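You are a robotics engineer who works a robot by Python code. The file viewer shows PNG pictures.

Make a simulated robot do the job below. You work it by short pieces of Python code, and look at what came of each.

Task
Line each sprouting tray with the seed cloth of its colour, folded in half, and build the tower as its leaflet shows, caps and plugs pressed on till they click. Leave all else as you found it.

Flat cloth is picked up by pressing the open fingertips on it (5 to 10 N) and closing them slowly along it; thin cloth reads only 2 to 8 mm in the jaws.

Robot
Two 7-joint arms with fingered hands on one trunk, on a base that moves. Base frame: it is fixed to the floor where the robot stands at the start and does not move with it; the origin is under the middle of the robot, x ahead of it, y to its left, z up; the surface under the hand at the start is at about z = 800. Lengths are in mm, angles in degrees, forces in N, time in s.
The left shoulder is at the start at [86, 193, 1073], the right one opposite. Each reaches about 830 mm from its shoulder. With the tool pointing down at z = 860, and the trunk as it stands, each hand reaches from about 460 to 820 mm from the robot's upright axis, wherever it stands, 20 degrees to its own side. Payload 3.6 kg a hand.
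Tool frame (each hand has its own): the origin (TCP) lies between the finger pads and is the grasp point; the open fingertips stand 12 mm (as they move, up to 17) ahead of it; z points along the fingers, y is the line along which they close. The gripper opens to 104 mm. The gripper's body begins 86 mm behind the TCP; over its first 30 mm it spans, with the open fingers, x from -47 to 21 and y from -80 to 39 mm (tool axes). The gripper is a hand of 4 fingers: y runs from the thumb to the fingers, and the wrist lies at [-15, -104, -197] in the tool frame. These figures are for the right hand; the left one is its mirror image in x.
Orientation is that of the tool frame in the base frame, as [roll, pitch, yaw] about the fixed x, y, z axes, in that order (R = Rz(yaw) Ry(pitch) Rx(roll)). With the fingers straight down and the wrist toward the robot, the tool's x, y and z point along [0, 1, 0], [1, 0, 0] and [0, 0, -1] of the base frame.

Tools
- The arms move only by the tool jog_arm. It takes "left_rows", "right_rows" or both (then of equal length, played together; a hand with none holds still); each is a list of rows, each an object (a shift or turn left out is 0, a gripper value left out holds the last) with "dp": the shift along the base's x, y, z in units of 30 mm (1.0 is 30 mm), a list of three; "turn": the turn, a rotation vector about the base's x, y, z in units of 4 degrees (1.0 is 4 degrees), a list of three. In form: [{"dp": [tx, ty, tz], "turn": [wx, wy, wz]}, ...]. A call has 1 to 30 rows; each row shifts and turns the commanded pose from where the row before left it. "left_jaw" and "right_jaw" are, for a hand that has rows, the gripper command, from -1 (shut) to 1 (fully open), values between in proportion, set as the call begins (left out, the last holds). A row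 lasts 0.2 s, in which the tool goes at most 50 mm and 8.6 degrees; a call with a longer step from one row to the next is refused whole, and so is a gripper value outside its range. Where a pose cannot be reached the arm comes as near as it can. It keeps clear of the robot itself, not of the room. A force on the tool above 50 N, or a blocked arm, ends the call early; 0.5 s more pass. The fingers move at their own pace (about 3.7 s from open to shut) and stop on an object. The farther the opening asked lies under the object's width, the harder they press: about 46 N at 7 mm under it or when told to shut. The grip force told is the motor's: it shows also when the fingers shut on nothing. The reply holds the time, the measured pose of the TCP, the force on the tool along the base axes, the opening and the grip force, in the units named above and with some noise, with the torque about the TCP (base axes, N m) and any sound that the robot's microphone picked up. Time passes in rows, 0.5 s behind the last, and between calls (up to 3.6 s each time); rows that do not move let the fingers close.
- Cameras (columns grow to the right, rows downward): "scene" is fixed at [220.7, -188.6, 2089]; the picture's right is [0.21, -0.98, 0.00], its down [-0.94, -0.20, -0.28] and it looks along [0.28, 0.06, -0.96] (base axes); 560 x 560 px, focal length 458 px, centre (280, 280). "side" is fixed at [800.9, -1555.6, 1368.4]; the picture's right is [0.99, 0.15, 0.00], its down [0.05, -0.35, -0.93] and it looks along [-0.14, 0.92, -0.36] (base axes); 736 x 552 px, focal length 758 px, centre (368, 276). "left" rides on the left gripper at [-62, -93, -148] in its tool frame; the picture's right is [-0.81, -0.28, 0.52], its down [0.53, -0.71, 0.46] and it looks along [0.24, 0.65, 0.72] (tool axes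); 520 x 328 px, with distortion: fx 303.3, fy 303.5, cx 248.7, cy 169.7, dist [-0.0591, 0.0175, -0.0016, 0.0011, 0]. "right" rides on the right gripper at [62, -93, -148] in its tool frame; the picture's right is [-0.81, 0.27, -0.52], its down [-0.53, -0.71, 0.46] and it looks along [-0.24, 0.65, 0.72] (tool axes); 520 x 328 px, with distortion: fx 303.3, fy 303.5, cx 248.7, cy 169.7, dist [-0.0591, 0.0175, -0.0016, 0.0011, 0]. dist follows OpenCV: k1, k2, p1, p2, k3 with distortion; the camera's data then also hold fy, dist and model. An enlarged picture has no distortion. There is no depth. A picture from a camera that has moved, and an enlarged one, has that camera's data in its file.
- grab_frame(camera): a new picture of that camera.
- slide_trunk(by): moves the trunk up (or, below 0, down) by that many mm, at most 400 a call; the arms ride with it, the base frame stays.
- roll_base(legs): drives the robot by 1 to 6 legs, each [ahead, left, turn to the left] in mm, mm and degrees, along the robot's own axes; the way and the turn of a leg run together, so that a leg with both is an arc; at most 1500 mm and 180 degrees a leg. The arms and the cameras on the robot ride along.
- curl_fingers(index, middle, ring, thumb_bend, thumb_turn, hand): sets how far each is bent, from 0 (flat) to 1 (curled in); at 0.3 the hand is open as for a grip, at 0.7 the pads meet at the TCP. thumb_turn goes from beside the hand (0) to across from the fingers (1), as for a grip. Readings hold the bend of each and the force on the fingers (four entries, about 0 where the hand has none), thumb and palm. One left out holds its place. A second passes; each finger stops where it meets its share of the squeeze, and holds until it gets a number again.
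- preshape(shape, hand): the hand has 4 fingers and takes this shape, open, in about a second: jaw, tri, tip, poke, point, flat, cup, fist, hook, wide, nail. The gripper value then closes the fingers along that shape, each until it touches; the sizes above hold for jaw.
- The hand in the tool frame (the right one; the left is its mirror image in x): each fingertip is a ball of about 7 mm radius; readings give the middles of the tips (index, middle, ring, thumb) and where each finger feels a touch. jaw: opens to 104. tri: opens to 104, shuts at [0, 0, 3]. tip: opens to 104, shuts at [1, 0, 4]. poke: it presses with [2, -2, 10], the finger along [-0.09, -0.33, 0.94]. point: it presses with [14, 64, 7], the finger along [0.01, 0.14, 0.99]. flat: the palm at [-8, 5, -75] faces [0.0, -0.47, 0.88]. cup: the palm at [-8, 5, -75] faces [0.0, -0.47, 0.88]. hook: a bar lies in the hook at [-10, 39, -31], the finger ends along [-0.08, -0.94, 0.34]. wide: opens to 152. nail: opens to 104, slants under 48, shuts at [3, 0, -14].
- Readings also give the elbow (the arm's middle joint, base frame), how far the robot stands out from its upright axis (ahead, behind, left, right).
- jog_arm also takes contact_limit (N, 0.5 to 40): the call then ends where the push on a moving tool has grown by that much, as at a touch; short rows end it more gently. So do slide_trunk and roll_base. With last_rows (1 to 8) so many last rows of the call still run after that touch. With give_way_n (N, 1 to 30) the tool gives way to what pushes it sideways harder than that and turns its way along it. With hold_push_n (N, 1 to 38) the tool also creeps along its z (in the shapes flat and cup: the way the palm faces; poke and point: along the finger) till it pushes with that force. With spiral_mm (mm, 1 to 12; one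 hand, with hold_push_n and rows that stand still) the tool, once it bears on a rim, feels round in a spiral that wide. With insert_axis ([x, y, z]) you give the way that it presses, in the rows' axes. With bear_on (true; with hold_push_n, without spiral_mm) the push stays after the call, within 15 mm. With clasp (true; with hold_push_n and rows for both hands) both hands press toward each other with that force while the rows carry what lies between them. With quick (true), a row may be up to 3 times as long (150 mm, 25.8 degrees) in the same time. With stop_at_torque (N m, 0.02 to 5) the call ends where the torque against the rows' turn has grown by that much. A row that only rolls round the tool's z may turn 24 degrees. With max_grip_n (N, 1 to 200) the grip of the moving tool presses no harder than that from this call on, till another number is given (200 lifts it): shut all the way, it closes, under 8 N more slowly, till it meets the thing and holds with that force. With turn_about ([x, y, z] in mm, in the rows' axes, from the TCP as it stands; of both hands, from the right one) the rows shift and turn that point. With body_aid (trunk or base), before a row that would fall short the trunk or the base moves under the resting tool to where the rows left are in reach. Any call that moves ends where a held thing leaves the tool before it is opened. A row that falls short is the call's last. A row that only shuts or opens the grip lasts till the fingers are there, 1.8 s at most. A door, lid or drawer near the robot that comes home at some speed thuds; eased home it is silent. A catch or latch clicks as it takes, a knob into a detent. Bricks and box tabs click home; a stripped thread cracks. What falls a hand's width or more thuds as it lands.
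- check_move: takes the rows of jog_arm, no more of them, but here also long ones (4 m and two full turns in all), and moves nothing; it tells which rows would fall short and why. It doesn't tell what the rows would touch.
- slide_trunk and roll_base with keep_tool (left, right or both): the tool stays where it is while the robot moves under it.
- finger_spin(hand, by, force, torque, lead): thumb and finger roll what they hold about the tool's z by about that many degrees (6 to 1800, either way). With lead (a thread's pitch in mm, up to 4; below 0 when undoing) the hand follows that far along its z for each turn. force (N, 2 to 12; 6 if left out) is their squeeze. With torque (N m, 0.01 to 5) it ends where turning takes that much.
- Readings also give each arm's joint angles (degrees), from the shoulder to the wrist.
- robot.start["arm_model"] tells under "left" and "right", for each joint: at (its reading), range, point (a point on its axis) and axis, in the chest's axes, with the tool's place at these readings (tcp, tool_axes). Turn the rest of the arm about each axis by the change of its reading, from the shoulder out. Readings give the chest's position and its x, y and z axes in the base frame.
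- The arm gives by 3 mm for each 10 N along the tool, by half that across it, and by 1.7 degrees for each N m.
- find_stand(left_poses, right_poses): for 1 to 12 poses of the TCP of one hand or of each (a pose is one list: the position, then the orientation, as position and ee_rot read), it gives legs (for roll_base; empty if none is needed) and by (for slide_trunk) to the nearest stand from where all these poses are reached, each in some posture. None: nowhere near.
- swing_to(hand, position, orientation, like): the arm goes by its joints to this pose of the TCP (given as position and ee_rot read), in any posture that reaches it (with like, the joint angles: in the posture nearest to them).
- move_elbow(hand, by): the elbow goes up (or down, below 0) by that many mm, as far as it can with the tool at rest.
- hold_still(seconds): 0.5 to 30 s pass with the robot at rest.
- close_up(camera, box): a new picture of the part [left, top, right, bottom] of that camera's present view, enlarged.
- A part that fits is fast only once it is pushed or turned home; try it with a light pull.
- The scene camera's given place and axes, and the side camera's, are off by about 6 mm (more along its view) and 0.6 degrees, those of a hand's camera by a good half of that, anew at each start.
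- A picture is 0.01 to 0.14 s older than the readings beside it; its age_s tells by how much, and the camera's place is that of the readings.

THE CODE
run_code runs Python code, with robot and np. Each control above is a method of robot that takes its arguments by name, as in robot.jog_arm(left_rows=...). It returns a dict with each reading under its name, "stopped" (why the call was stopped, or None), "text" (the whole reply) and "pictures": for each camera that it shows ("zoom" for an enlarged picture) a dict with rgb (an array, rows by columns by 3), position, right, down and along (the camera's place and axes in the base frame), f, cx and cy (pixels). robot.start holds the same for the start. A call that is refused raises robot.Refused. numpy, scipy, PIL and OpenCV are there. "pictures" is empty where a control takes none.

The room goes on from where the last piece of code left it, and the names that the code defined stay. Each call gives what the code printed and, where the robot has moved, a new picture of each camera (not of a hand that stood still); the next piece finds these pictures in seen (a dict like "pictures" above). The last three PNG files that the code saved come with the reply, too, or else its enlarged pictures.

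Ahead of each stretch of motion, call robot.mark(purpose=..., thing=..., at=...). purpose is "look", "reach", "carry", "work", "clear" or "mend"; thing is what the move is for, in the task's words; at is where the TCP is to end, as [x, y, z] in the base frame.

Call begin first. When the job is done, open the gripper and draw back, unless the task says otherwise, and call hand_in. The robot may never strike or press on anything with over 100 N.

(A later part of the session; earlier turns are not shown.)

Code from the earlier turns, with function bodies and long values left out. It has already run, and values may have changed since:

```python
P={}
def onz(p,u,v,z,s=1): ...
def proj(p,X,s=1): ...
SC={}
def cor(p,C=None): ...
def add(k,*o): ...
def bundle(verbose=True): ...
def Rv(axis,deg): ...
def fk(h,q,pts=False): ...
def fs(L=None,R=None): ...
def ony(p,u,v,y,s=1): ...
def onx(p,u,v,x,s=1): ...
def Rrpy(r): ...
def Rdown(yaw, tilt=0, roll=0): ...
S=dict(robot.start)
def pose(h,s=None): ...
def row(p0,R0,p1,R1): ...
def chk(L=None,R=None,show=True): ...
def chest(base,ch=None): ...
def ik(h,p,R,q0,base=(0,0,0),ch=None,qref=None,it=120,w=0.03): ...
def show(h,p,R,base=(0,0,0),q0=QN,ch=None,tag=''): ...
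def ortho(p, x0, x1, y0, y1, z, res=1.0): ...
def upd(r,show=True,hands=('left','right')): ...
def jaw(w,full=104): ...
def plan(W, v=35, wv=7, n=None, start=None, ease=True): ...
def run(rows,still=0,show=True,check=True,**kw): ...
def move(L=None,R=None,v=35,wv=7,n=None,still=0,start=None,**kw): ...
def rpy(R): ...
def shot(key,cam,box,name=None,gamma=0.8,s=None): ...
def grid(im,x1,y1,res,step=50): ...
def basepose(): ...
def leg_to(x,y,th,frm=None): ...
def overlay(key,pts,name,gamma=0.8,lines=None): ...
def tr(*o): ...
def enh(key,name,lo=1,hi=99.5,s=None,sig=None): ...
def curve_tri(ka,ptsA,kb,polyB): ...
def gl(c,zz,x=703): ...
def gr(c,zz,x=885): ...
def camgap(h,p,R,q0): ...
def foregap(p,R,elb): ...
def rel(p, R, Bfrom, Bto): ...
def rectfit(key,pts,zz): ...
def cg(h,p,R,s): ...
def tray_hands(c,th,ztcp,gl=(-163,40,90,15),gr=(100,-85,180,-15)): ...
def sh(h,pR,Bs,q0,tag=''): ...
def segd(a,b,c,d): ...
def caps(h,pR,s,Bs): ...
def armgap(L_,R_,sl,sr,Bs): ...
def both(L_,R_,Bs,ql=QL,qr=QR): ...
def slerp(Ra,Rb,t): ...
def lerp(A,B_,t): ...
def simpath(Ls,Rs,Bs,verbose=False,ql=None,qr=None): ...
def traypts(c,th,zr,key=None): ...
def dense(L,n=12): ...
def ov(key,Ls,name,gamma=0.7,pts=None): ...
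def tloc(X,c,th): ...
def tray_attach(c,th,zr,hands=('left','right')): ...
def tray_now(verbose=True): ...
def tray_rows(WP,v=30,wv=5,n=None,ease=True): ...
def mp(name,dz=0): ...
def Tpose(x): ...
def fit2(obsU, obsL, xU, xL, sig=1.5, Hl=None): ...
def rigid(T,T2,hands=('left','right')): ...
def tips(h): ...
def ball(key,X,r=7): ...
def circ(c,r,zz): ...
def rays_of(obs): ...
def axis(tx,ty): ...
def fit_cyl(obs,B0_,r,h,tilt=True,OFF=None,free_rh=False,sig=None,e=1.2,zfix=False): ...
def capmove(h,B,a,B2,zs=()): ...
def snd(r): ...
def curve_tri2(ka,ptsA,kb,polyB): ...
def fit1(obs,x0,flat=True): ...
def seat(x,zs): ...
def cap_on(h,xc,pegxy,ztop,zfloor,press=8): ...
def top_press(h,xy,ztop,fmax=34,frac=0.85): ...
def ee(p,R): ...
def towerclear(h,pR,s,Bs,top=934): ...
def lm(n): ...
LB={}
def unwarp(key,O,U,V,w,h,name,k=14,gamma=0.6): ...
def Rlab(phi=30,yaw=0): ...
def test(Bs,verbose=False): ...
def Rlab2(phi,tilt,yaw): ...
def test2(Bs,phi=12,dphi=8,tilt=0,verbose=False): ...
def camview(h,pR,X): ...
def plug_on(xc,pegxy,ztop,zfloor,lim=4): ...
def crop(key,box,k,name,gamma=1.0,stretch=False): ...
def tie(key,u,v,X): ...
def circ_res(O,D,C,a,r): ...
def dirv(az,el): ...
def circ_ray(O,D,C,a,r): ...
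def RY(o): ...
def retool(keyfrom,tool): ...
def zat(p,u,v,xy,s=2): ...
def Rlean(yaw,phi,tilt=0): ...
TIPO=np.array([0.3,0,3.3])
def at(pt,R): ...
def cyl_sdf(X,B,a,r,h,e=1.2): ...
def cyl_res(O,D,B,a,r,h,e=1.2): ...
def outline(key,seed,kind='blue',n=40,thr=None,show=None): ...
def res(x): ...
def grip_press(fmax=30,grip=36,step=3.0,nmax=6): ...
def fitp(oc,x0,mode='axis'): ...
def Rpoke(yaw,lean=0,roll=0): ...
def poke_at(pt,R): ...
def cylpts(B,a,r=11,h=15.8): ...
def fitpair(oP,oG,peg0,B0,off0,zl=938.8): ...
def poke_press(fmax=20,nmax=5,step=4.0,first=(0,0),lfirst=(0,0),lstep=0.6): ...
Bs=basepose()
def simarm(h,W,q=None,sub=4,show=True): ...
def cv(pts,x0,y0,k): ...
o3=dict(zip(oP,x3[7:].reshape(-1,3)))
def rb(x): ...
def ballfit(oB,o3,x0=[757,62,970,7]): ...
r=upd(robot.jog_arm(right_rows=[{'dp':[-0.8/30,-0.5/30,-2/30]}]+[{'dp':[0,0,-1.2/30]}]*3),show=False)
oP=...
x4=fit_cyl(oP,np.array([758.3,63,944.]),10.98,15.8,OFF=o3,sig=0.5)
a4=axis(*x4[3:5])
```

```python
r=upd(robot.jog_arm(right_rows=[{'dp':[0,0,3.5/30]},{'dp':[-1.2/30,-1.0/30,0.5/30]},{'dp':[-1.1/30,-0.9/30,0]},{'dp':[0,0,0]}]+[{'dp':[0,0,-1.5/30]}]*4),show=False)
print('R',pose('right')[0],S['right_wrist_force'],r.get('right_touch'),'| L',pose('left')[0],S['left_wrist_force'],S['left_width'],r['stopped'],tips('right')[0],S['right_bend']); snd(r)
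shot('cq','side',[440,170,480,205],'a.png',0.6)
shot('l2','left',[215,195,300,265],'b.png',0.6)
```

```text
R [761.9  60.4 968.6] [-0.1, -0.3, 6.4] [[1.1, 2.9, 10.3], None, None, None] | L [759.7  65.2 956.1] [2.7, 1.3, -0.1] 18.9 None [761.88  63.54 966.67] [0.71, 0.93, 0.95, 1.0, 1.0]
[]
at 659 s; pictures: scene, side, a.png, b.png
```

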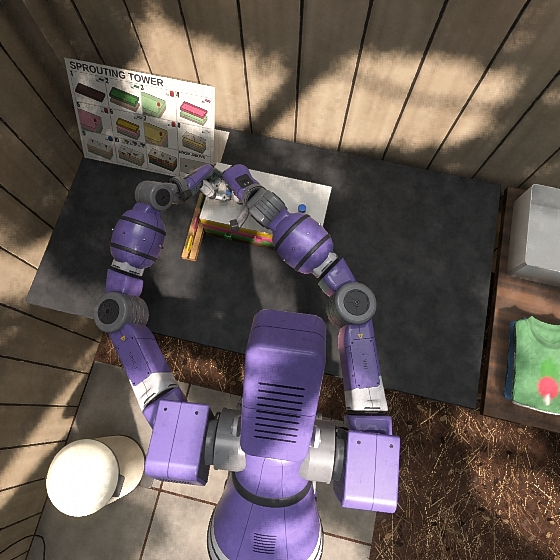

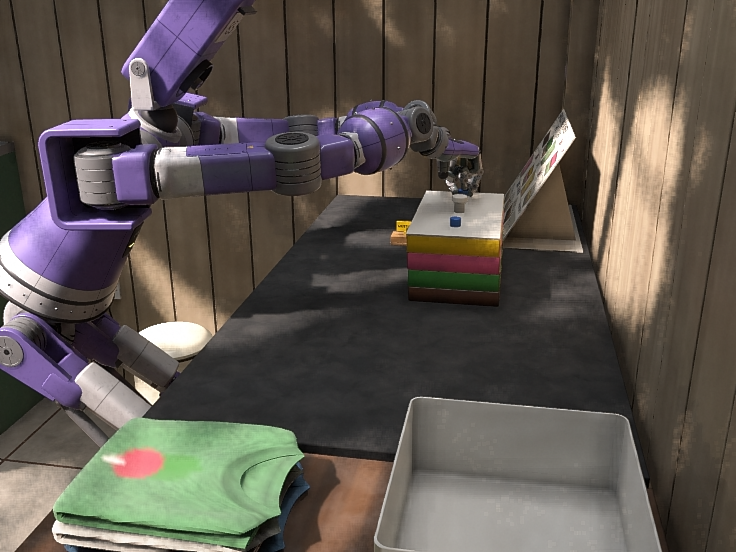

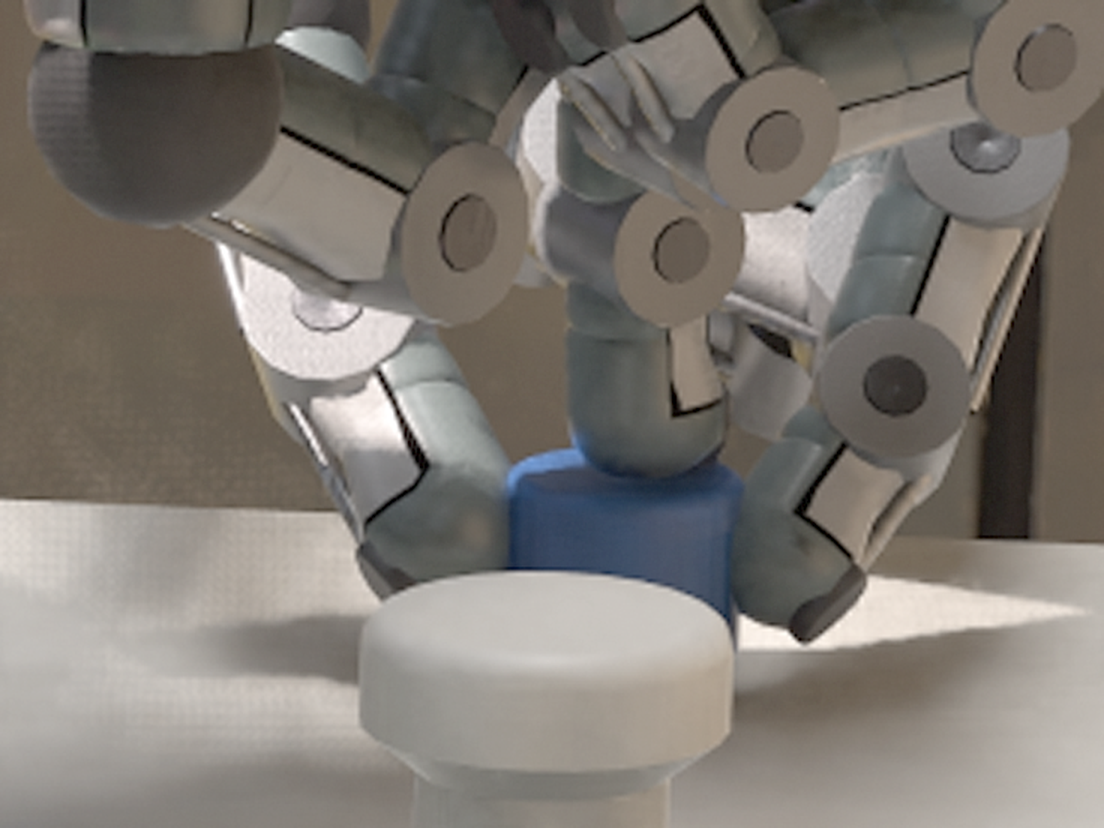

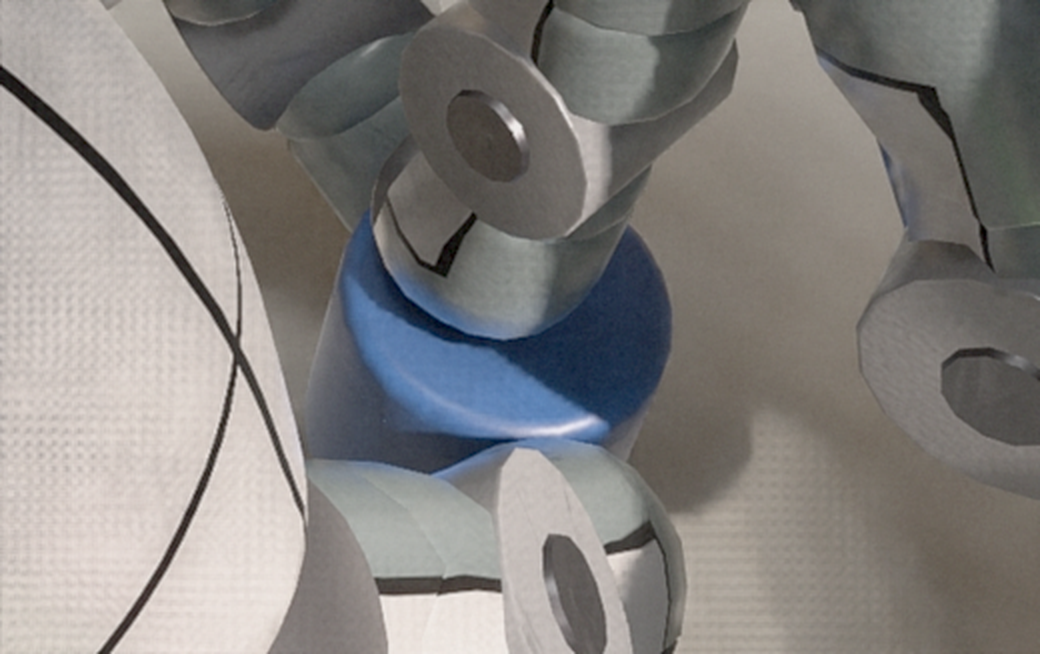

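```python
r=poke_press(fmax=13,nmax=2,step=3.5,first=(-0.3,-0.3),lstep=0.3)
print(tips('right')[0])
shot('cq','side',[440,170,480,205],'a.png',0.6)
shot('l2','left',[215,195,300,265],'b.png',0.6)
```

```text
R [761.8  60.6 967.2] [-0.9, -0.2, 8.7] [[1.6, 2.8, 10.4], None, None, None] | L [759.8  65.3 955.1] [3.3, 1.2, -1.2] 19.4 None
[]
R [762.1  60.8 966.4] [2.5, 0.9, 13.5] [[0.2, 1.8, 9.3], None, None, None] | L [759.8  65.2 954.6] [1.4, 0.5, -0.1] 19.5 None
[]
[762.32  64.11 963.73]
at 661 s; pictures: scene, side, a.png, b.png
```

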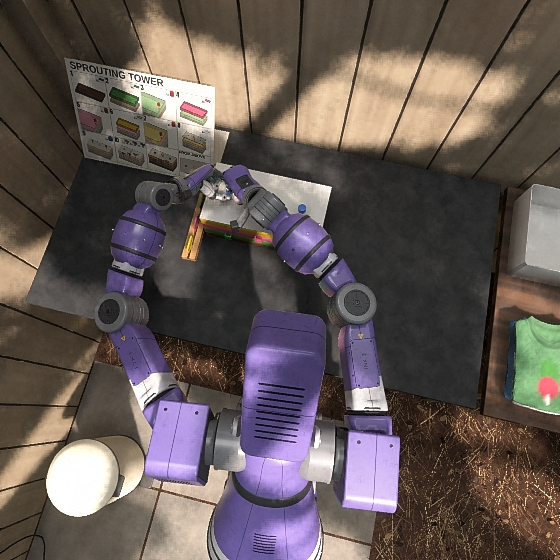

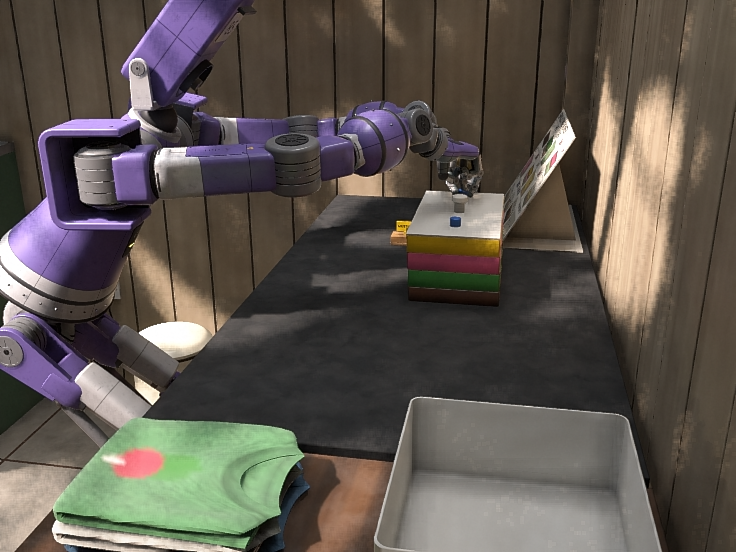

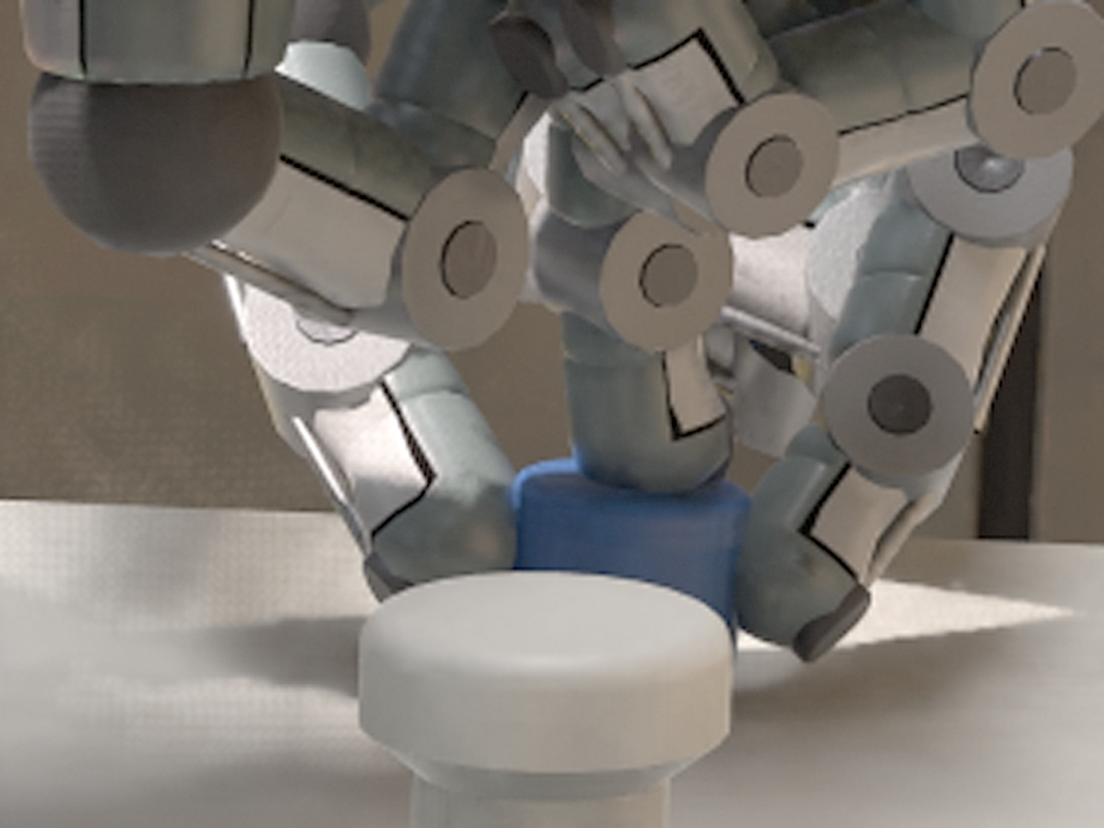

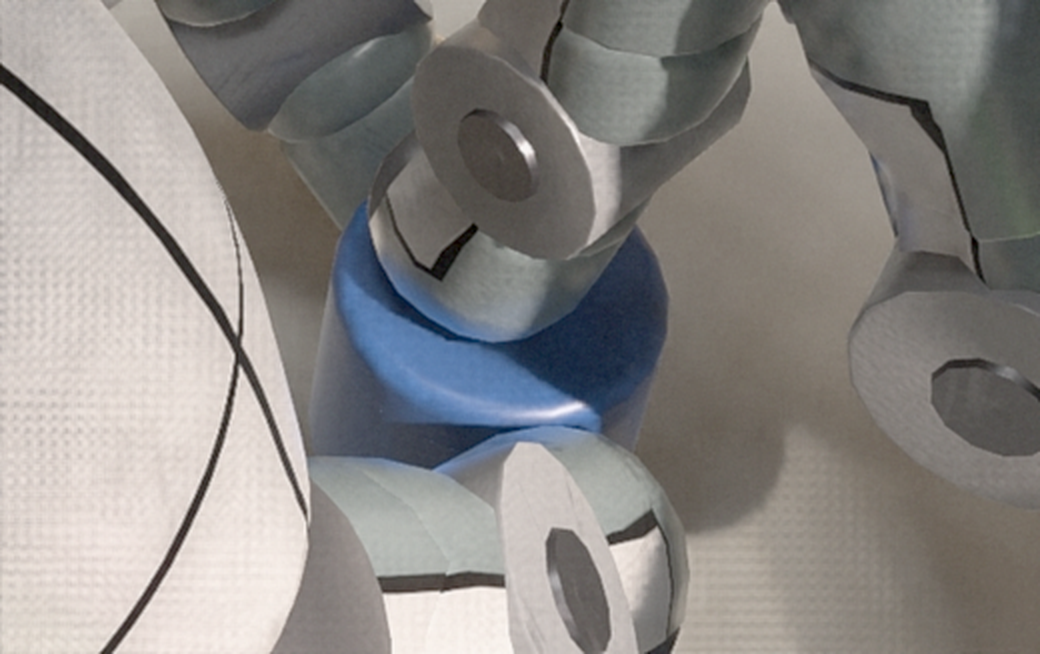

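```python
r=poke_press(fmax=20,nmax=3,step=3.5,first=(-1.2,-1.0),lfirst=(-0.3,-0.3),lstep=0.4)
print(tips('right')[0])
shot('cq','side',[440,170,480,205],'a.png',0.6)
shot('l2','left',[215,195,300,265],'b.png',0.6)
```

```text
R [760.6  60.5 965.4] [1.8, -0.8, 16.0] [[-1.2, 3.3, 8.2], None, None, None] | L [760.3  65.2 953.9] [2.0, 2.0, -0.3] 18.2 None
[]
R [760.5  60.  962.5] [-0.5, -2.0, 18.5] [[-0.8, 4.7, 9.3], None, None, None] | L [760.3  64.4 952.5] [2.5, 1.5, -5.1] 17.8 None
['heard: snap']
[761.23  63.43 960.31]
at 663 s; pictures: scene, right, side, a.png, b.png
```

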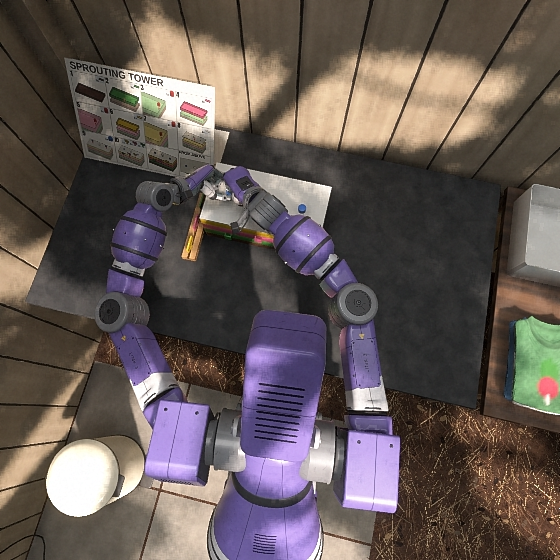

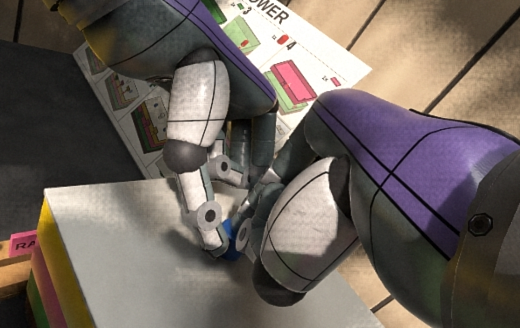

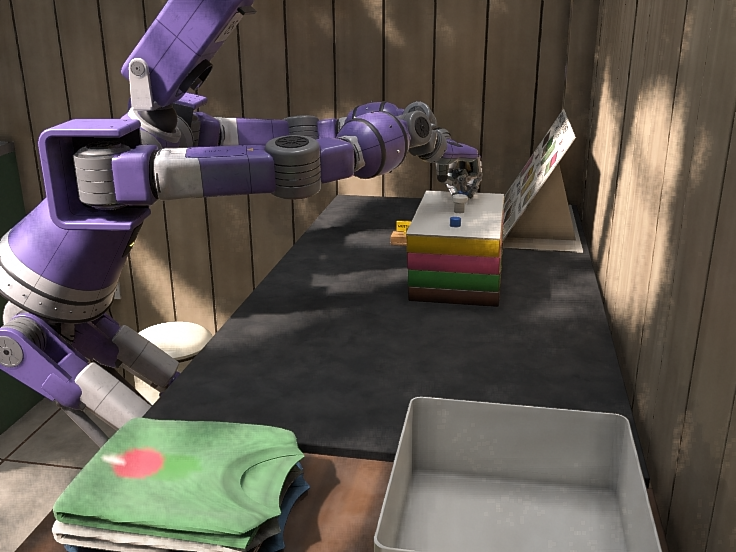

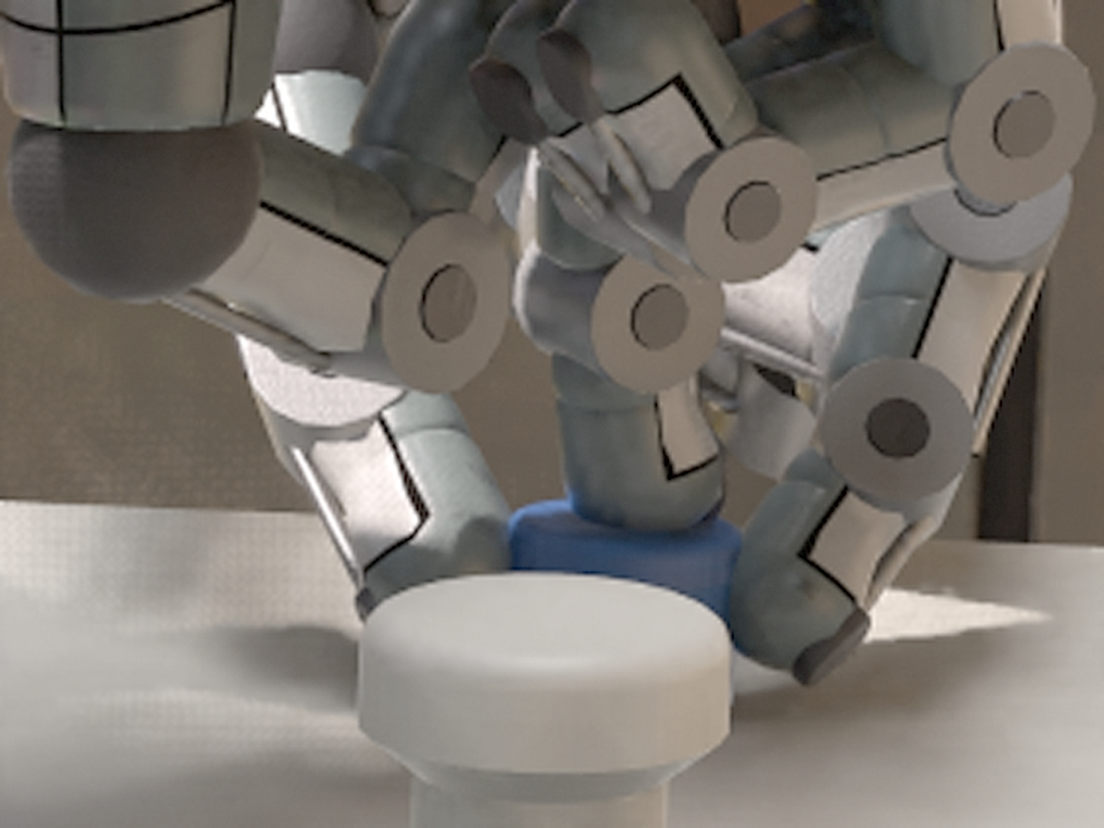

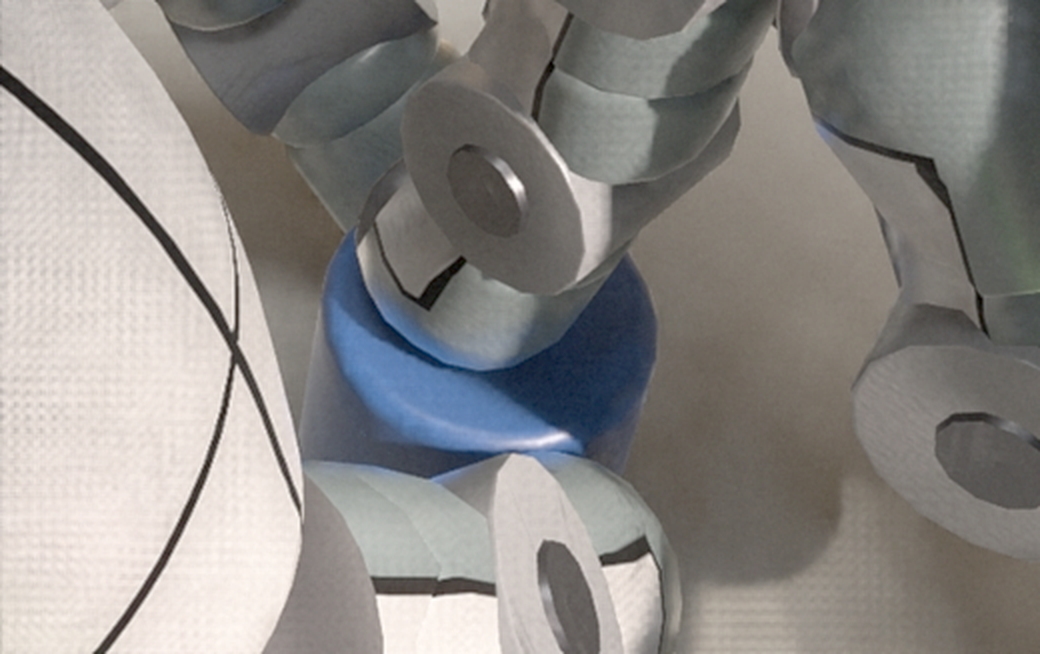

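```python
robot.mark(purpose='clear',thing='second blue plug',at=[760,64,953])
r=upd(robot.jog_arm(left_rows=[{'dp':[0,0,0]}]*3,right_rows=[{'dp':[0,0,-0.5/30]}]*3,left_jaw=jaw(34))); snd(r)
shot('cq','side',[440,170,480,205],'a.png',0.6)
```

```text
left [760.8  64.7 952.2] [-179.9   43.9   92. ] F [1.2 0.  0.4] T [0.04, 0.14, -0.13] w 35.2 g 0.0 ff [0.1, 0.0, 0.0, 0.1, 0.0, 0.0] q [112, 43, -63, 59, 105, -56, 17] elb [368.0, 217.0, 1037.0]
right [759.4  59.3 962.3] [159.5  -5.2 131.1] F [-1.5 -3.3 19.8] T [0.3, -0.09, 0.15] w 0.0 g 0.0 ff [20.2, 0.0, 0.1, 0.0, 0.1, 0.1] q [124, -4, -82, 49, 67, -40, 28] elb [479.0, -299.0, 1081.0]
t 666.1 base [73.0, -192.7, 5.4] chest [140.2, -189.7, 1088.3] stopped None
  >> right_touch [[-0.3, 5.2, 9.0], None, None, None]
  >> left joints allow a turn about the tool's z of [40.0, -70.0]
  >> right joints allow a turn about the tool's z of [50.0, -10.0]
  >> stops so far 2
[]
at 666 s; pictures: scene, left, side, a.png
```

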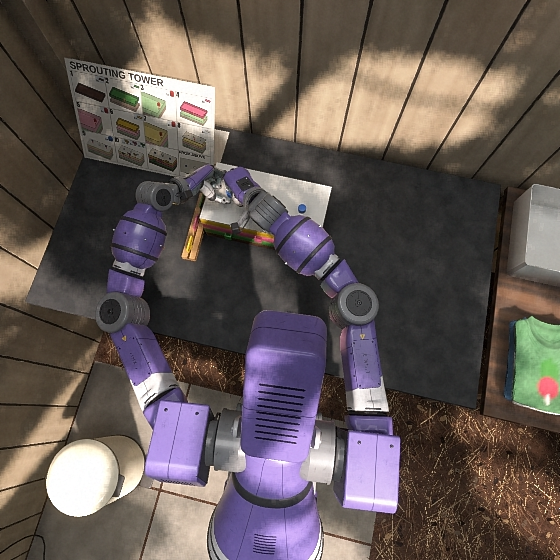

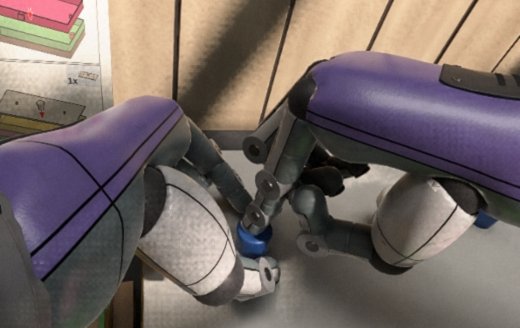

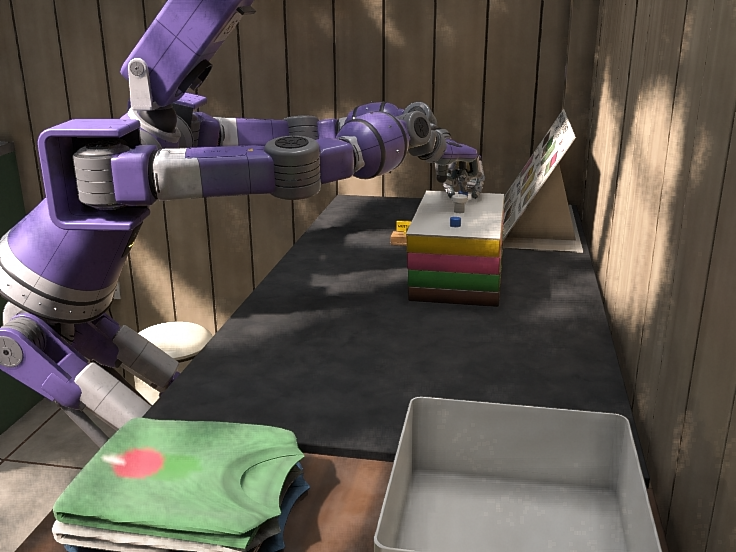

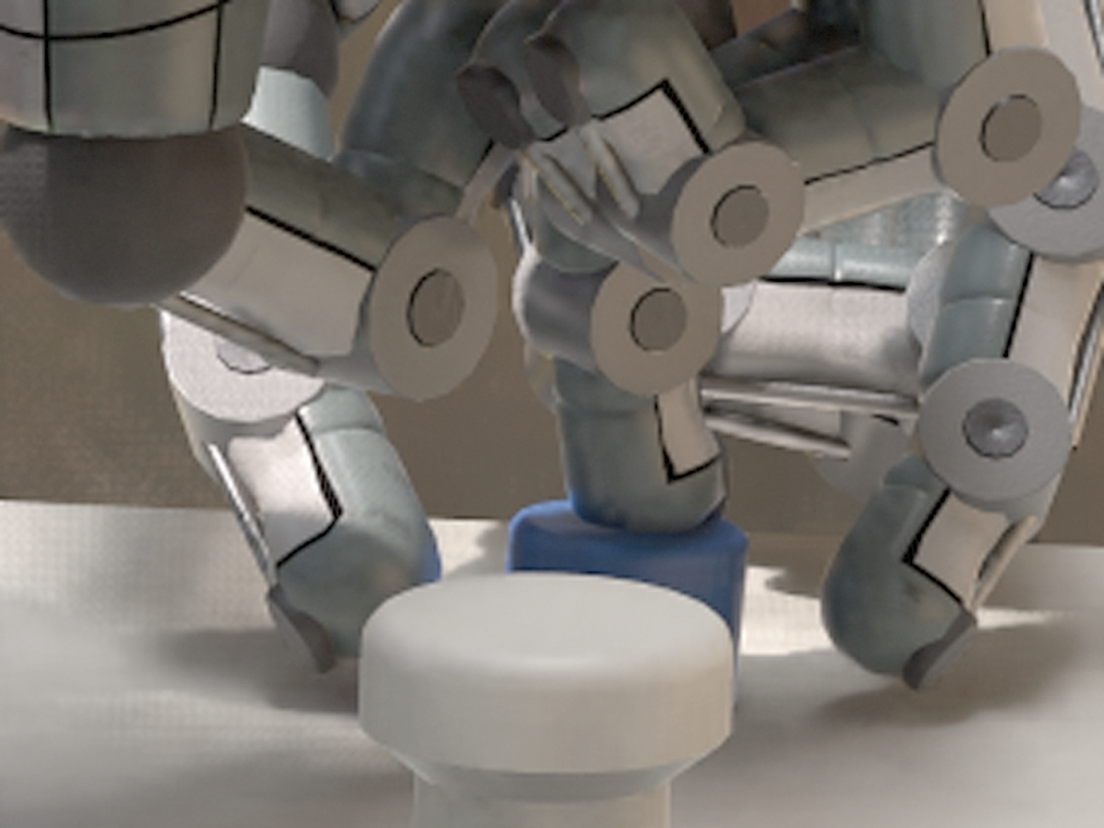

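```python
print(LB, TIPO, jaw(54))
pR,RR=pose('right'); pL,RL=pose('left')
RparkR=Rdown(130,15); ppark=np.array([630,-400,1015.])
WR=[(pR+[0,0,25],RR),(pR+[-3,-8,62],RR),(np.array([735,-80,1040.]),RR),(np.array([680,-270,1040.]),slerp(RR,RparkR,0.6)),(ppark,RparkR)]
chk(R=WR)
Rg=Rlab2(12,-4,0)
WL=[(pL+[0,8,10],RL),(pL+[0,30,32],RL),(np.array([764,140,985.]),slerp(RL,Rg,0.3)),(np.array([766,172,945.]),slerp(RL,Rg,0.75)),at([766.4,166,880],Rg)]
chk(L=WL)
print(camview('right',(ppark,RparkR),[[672,59,859],[672,-33,893],[672,-124,928]]))
```

```text
{'yellow': array([625.86, 163.86, 854.  ]), 'pink': array([696.11, 163.36, 854.  ]), 'green': array([766.43, 162.87, 854.  ])} [0.3 0.  3.3] 0.03846153846153855
every row is in reach
right fingertips at the last pose, as now bent (base frame): [[634.0, -396.0, 998.0], [626.0, -417.0, 1046.0], [632.0, -432.0, 1053.0], [618.0, -404.0, 1040.0]]
every row is in reach
left fingertips at the last pose, as now bent (base frame): [[791.0, 165.0, 879.0], [766.0, 184.0, 930.0], [763.0, 202.0, 933.0], [741.0, 166.0, 883.0]]
(array([ 491.99, -434.87, 1133.89]), array([[39.5 , 19.35],
       [65.88, 38.21],
       [99.53, 61.06]]))
at 666 s; pictures: scene, side
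```

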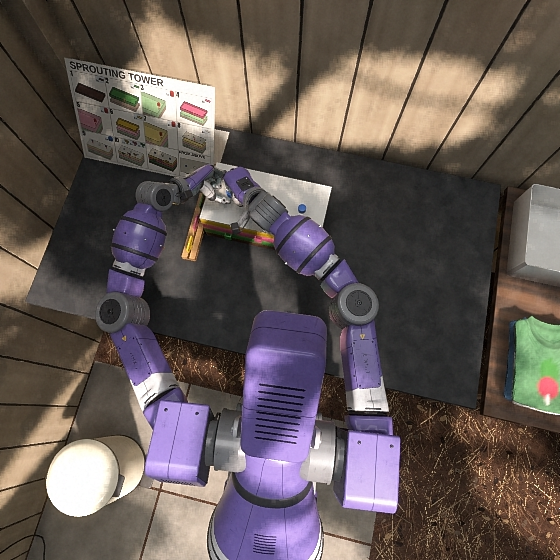

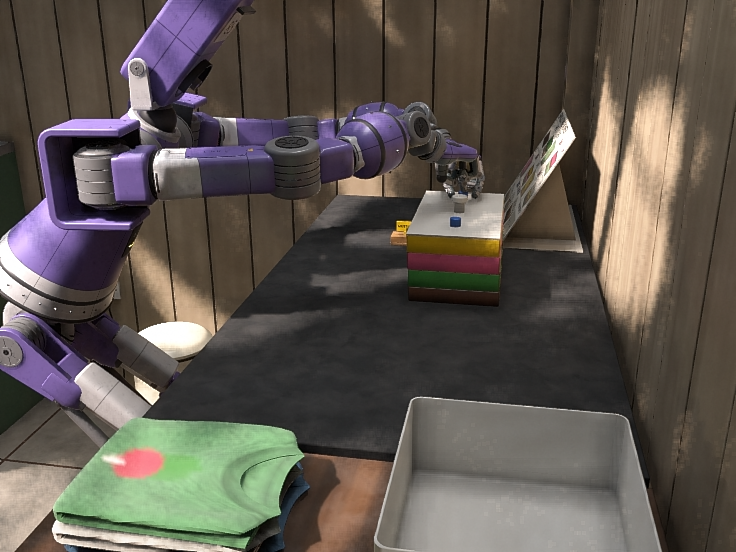

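```python
WL=[(pL+[0,1,1],RL),(pL+[0,22,26],RL),(np.array([764,125,990.]),slerp(RL,Rg,0.25)),(np.array([766,172,950.]),slerp(RL,Rg,0.75)),at([766.4,168,882],Rg)]
robot.mark(purpose='reach',thing='green CRESS label',at=WL[-1][0].round(1).tolist())
r=move(L=WL,R=WR,v=30,wv=6,still=1,left_jaw=jaw(54)); snd(r)
print(tips('left'))
shot('l1','left',[170,170,340,328],'a.png',0.7)
shot('r1','right',[15,0,135,90],'b.png',0.6)
shot('sc','scene',[175,160,335,270],'c.png',0.7)
```

```text
left [765.8 168.6 886.5] [-175.7   12.2   90. ] F [ 0.9 -0.1  0.5] T [0.04, 0.15, -0.04] w 52.6 g 0.0 ff [0.1, 0.0, 0.0, 0.0, 0.0, 0.0] q [118, 38, -73, 43, 89, -63, 1] elb [390.0, 195.0, 1060.0]
right [ 631.2 -400.1 1001.5] [166.1  -0.2 130. ] F [ 0.4 -0.7 -0.6] T [0.13, 0.01, 0.08] w 0.0 g 0.0 ff [0.0, 0.0, 0.0, 0.0, 0.0, 0.1] q [124, 77, -73, 112, 96, -55, 1] elb [300.0, -667.0, 1086.0]
t 671.8 base [73.0, -192.7, 5.4] chest [142.0, -188.9, 1088.2] stopped None
  >> left joints allow a turn about the tool's z of [20.0, -70.0]
  >> right joints allow a turn about the tool's z of [180.0, -170.0]
  >> stops so far 2
[]
[array([799.48, 167.25, 879.79]), array([765.86, 186.54, 931.15]), array([763.14, 204.81, 935.2 ]), array([730.74, 168.73, 885.68])]
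at 672 s; pictures: scene, right, left, side, a.png, b.png, c.png
```

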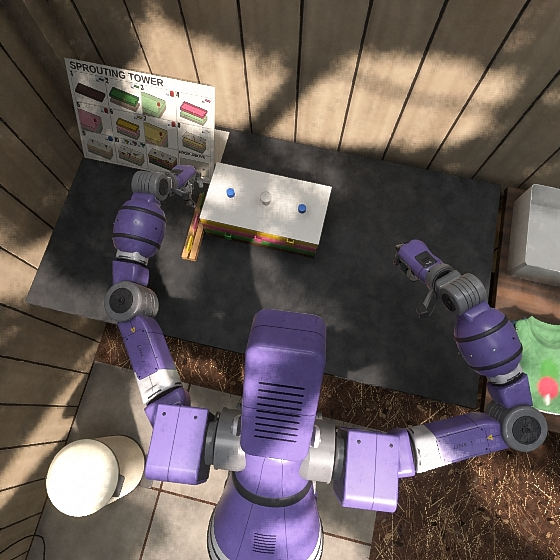

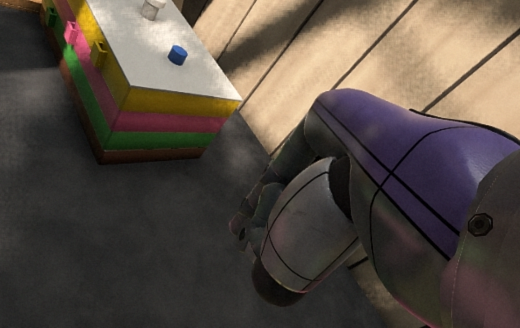

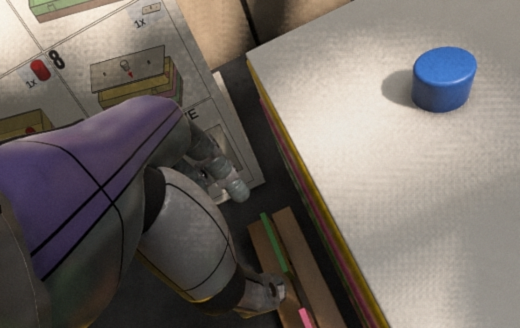

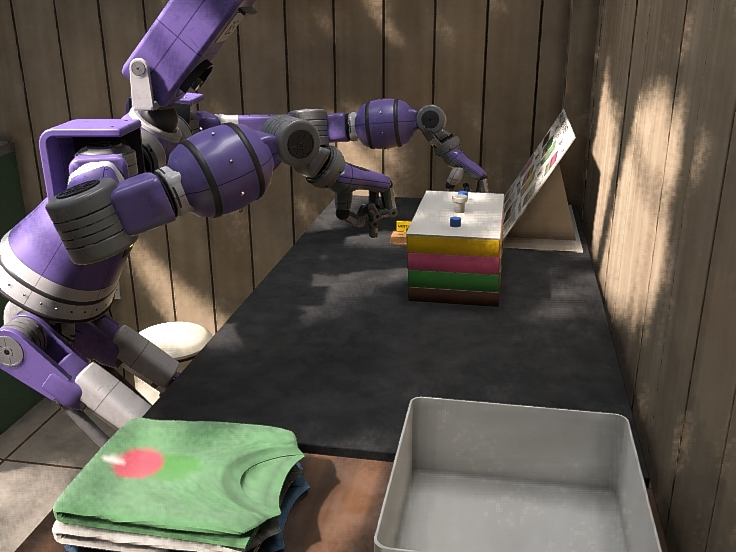

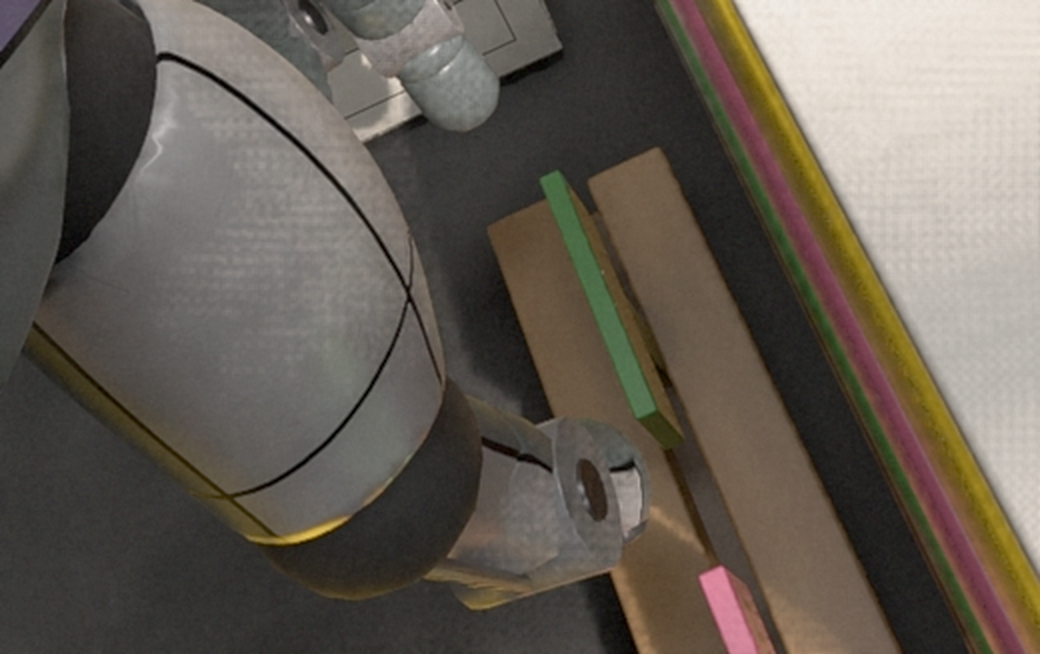

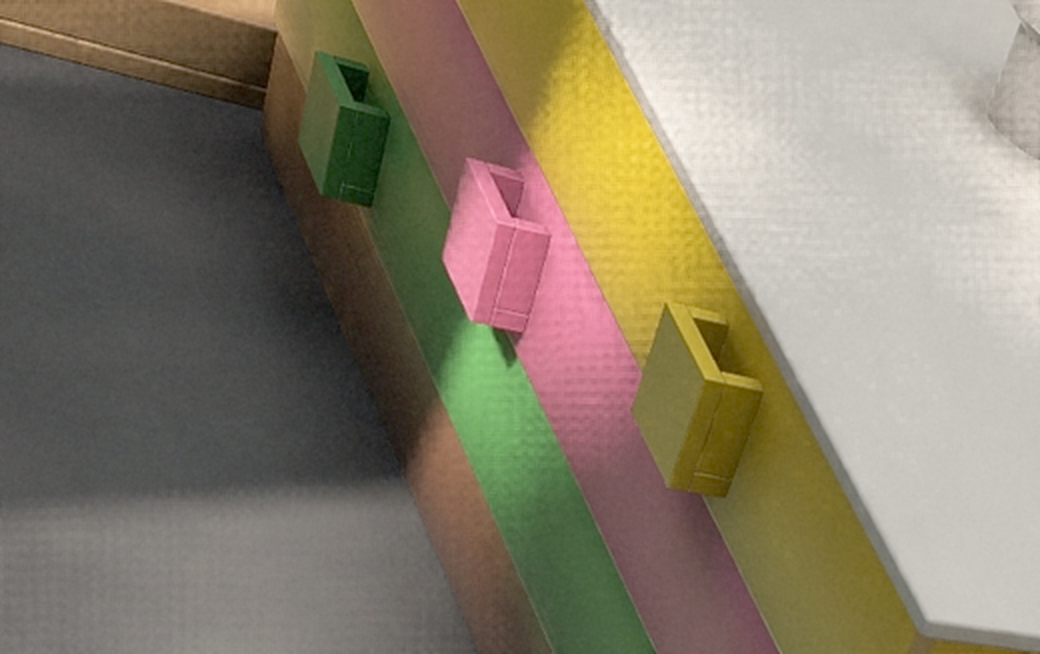

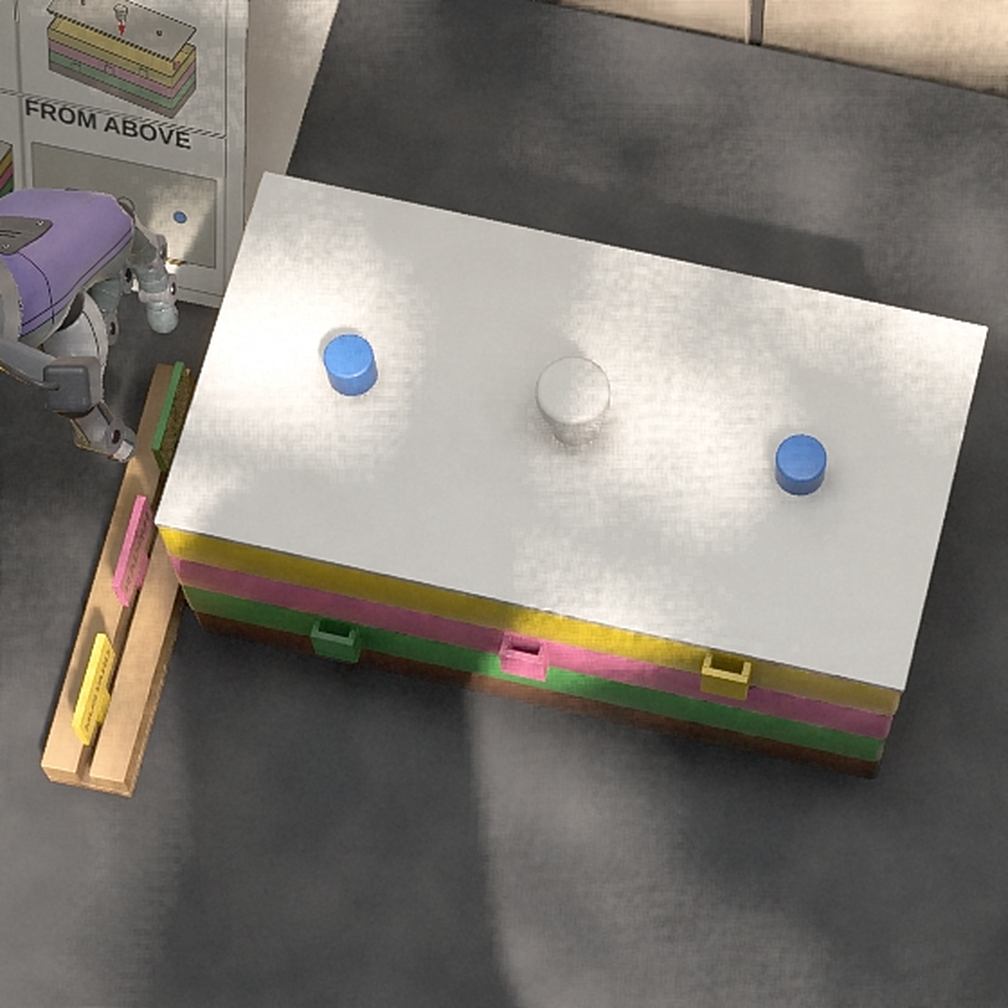

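```python
shot('lbS','scene',[180,185,225,245],'a.png',0.7)
shot('lbL','left',[225,175,325,320],'b.png',0.7)
print(tips('left'),pose('left'))
```

```text
[array([799.48, 167.25, 879.79]), array([765.86, 186.54, 931.15]), array([763.14, 204.81, 935.2 ]), array([730.74, 168.73, 885.68])] (array([765.8, 168.6, 886.5]), array([[ 0.  ,  1.  , -0.07],
       [ 0.98, -0.02, -0.21],
       [-0.21, -0.07, -0.97]]))
at 672 s; pictures: a.png, b.png
```

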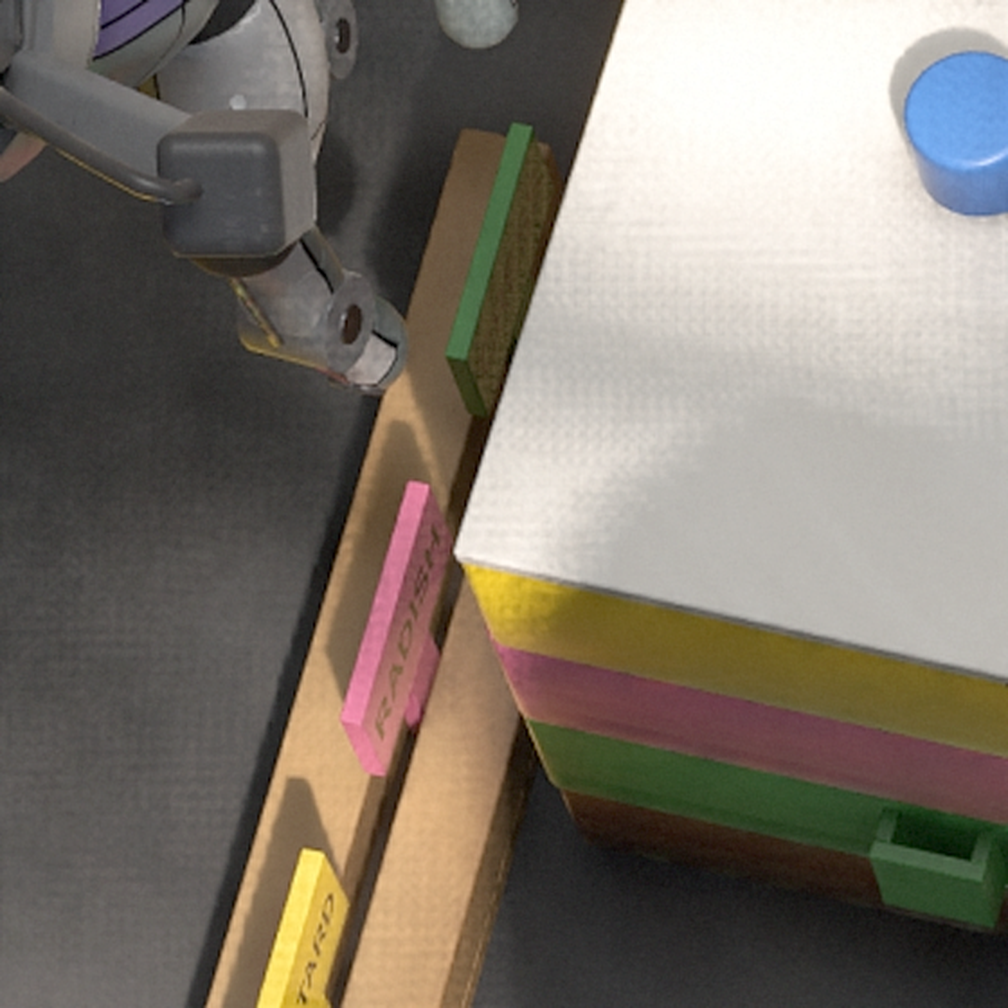

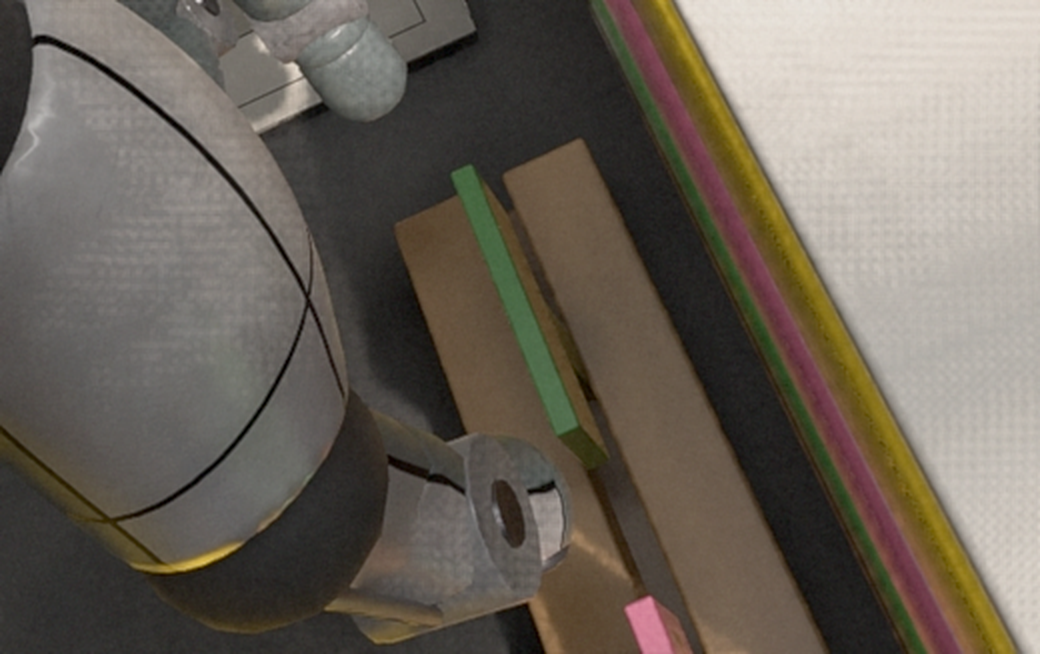

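```python
cS=[(512,124),(533,127),(467,361),(445,356)]; cL=[(451,173),(471,165),(580,426),(558,436)]
for a,b in zip(cS,cL): print(np.round(onz(cor(P['lbS']),*a,854,SC['lbS']),2),np.round(onz(cor(P['lbL']),*b,854,SC['lbL']),2),tr(('lbS',*a),('lbL',*b)))
print('index',tr(('lbS',477,8),('lbL',366,80)))
print(onz(cor(P['lbL']),366,80,880,2),onz(cor(P['lbS']),477,8,880,1.8))
print(onz(cor(P['lbL']),510,495,885.5,2),onz(cor(P['lbS']),366,345,885.5,1.8))
```

```text
[788.76 164.24 854.  ] [788.49 163.66 854.  ] (array([787.38, 163.43, 856.52]), array([0.2, 0.2]))
[788.93 160.47 854.  ] [788.23 160.07 854.  ] (array([788.18, 160.1 , 854.82]), array([0.4, 0.4]))
[742.94 160.65 854.  ] [742.3  160.21 854.  ] (array([741.49, 159.82, 857.16]), array([0.1, 0.1]))
[743.09 164.64 854.  ] [742.32 163.75 854.  ] (array([740.73, 163.09, 859.5 ]), array([0., 0.]))
index (array([797.07, 168.05, 878.66]), array([0.7, 0.7]))
[795.59 167.3  880.  ] [796.99 168.23 880.  ]
[729.14 168.17 885.5 ] [728.96 169.31 885.5 ]
at 672 s; pictures: none, as the robot has not moved
```

```python
print(Bs, S['chest position'])
def tryw(phi,tilt,th,P0,P1):
    R0=Rlab2(phi,tilt,0); R1=Rlab2(phi+th,tilt,88.3)
    W=[at([P0[0],P0[1],848.5],R0),at([P0[0],P0[1]+5,885],R0),at([P0[0]*0.3+0.7*620,170,930],slerp(R0,R1,0.25)),at([610,P1[1]*0.5+70,P1[2]+60],slerp(R0,R1,0.7)),at([P1[0]-12,P1[1],P1[2]+50],R1),at([P1[0]-8,P1[1],P1[2]+30],R1)]
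    r=chk(L=W,show=False); ok='every row' in r['text']
    q=simarm('left',W,show=False)
    print(phi,tilt,th,P1,ok,q.round().astype(int).tolist(), '' if ok else r['text'][:200])
    return W
print([(j['range']) for j in robot.start['arm_model']['left']['joints']] if 'joints' in robot.start['arm_model']['left'] else robot.start['arm_model']['left'].keys())
for tilt in (1,-2,-4):
    for P0,P1,th in (([767,162],[671,59,859],10),([696,163],[667,-33,893],10),([626,164],[663,-124,928],3)):
        tryw(12,tilt,th,P0,P1)
```

```text
[  73.  -192.7    5.4] [142.0, -188.9, 1088.2]
dict_keys(['at', 'range', 'point', 'axis', 'slides', 'tcp', 'tool_axes'])
12 1 10 [671, 59, 859] True [127, 34, -95, 99, 54, -108, 150] 
12 1 10 [667, -33, 893] True [138, 20, -103, 94, 69, -108, 160] 
12 1 3 [663, -124, 928] True [147, 1, -108, 76, 87, -107, 155] 
12 -2 10 [671, 59, 859] True [126, 36, -93, 100, 55, -106, 148] 
12 -2 10 [667, -33, 893] True [137, 22, -101, 95, 68, -107, 158] 
12 -2 3 [663, -124, 928] True [146, 3, -106, 77, 87, -106, 155] 
12 -4 10 [671, 59, 859] True [125, 38, -91, 100, 55, -105, 147] 
12 -4 10 [667, -33, 893] True [136, 23, -99, 96, 68, -106, 158] 
12 -4 3 [663, -124, 928] True [146, 5, -105, 79, 86, -105, 155]
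at 672 s; pictures: scene, side
```

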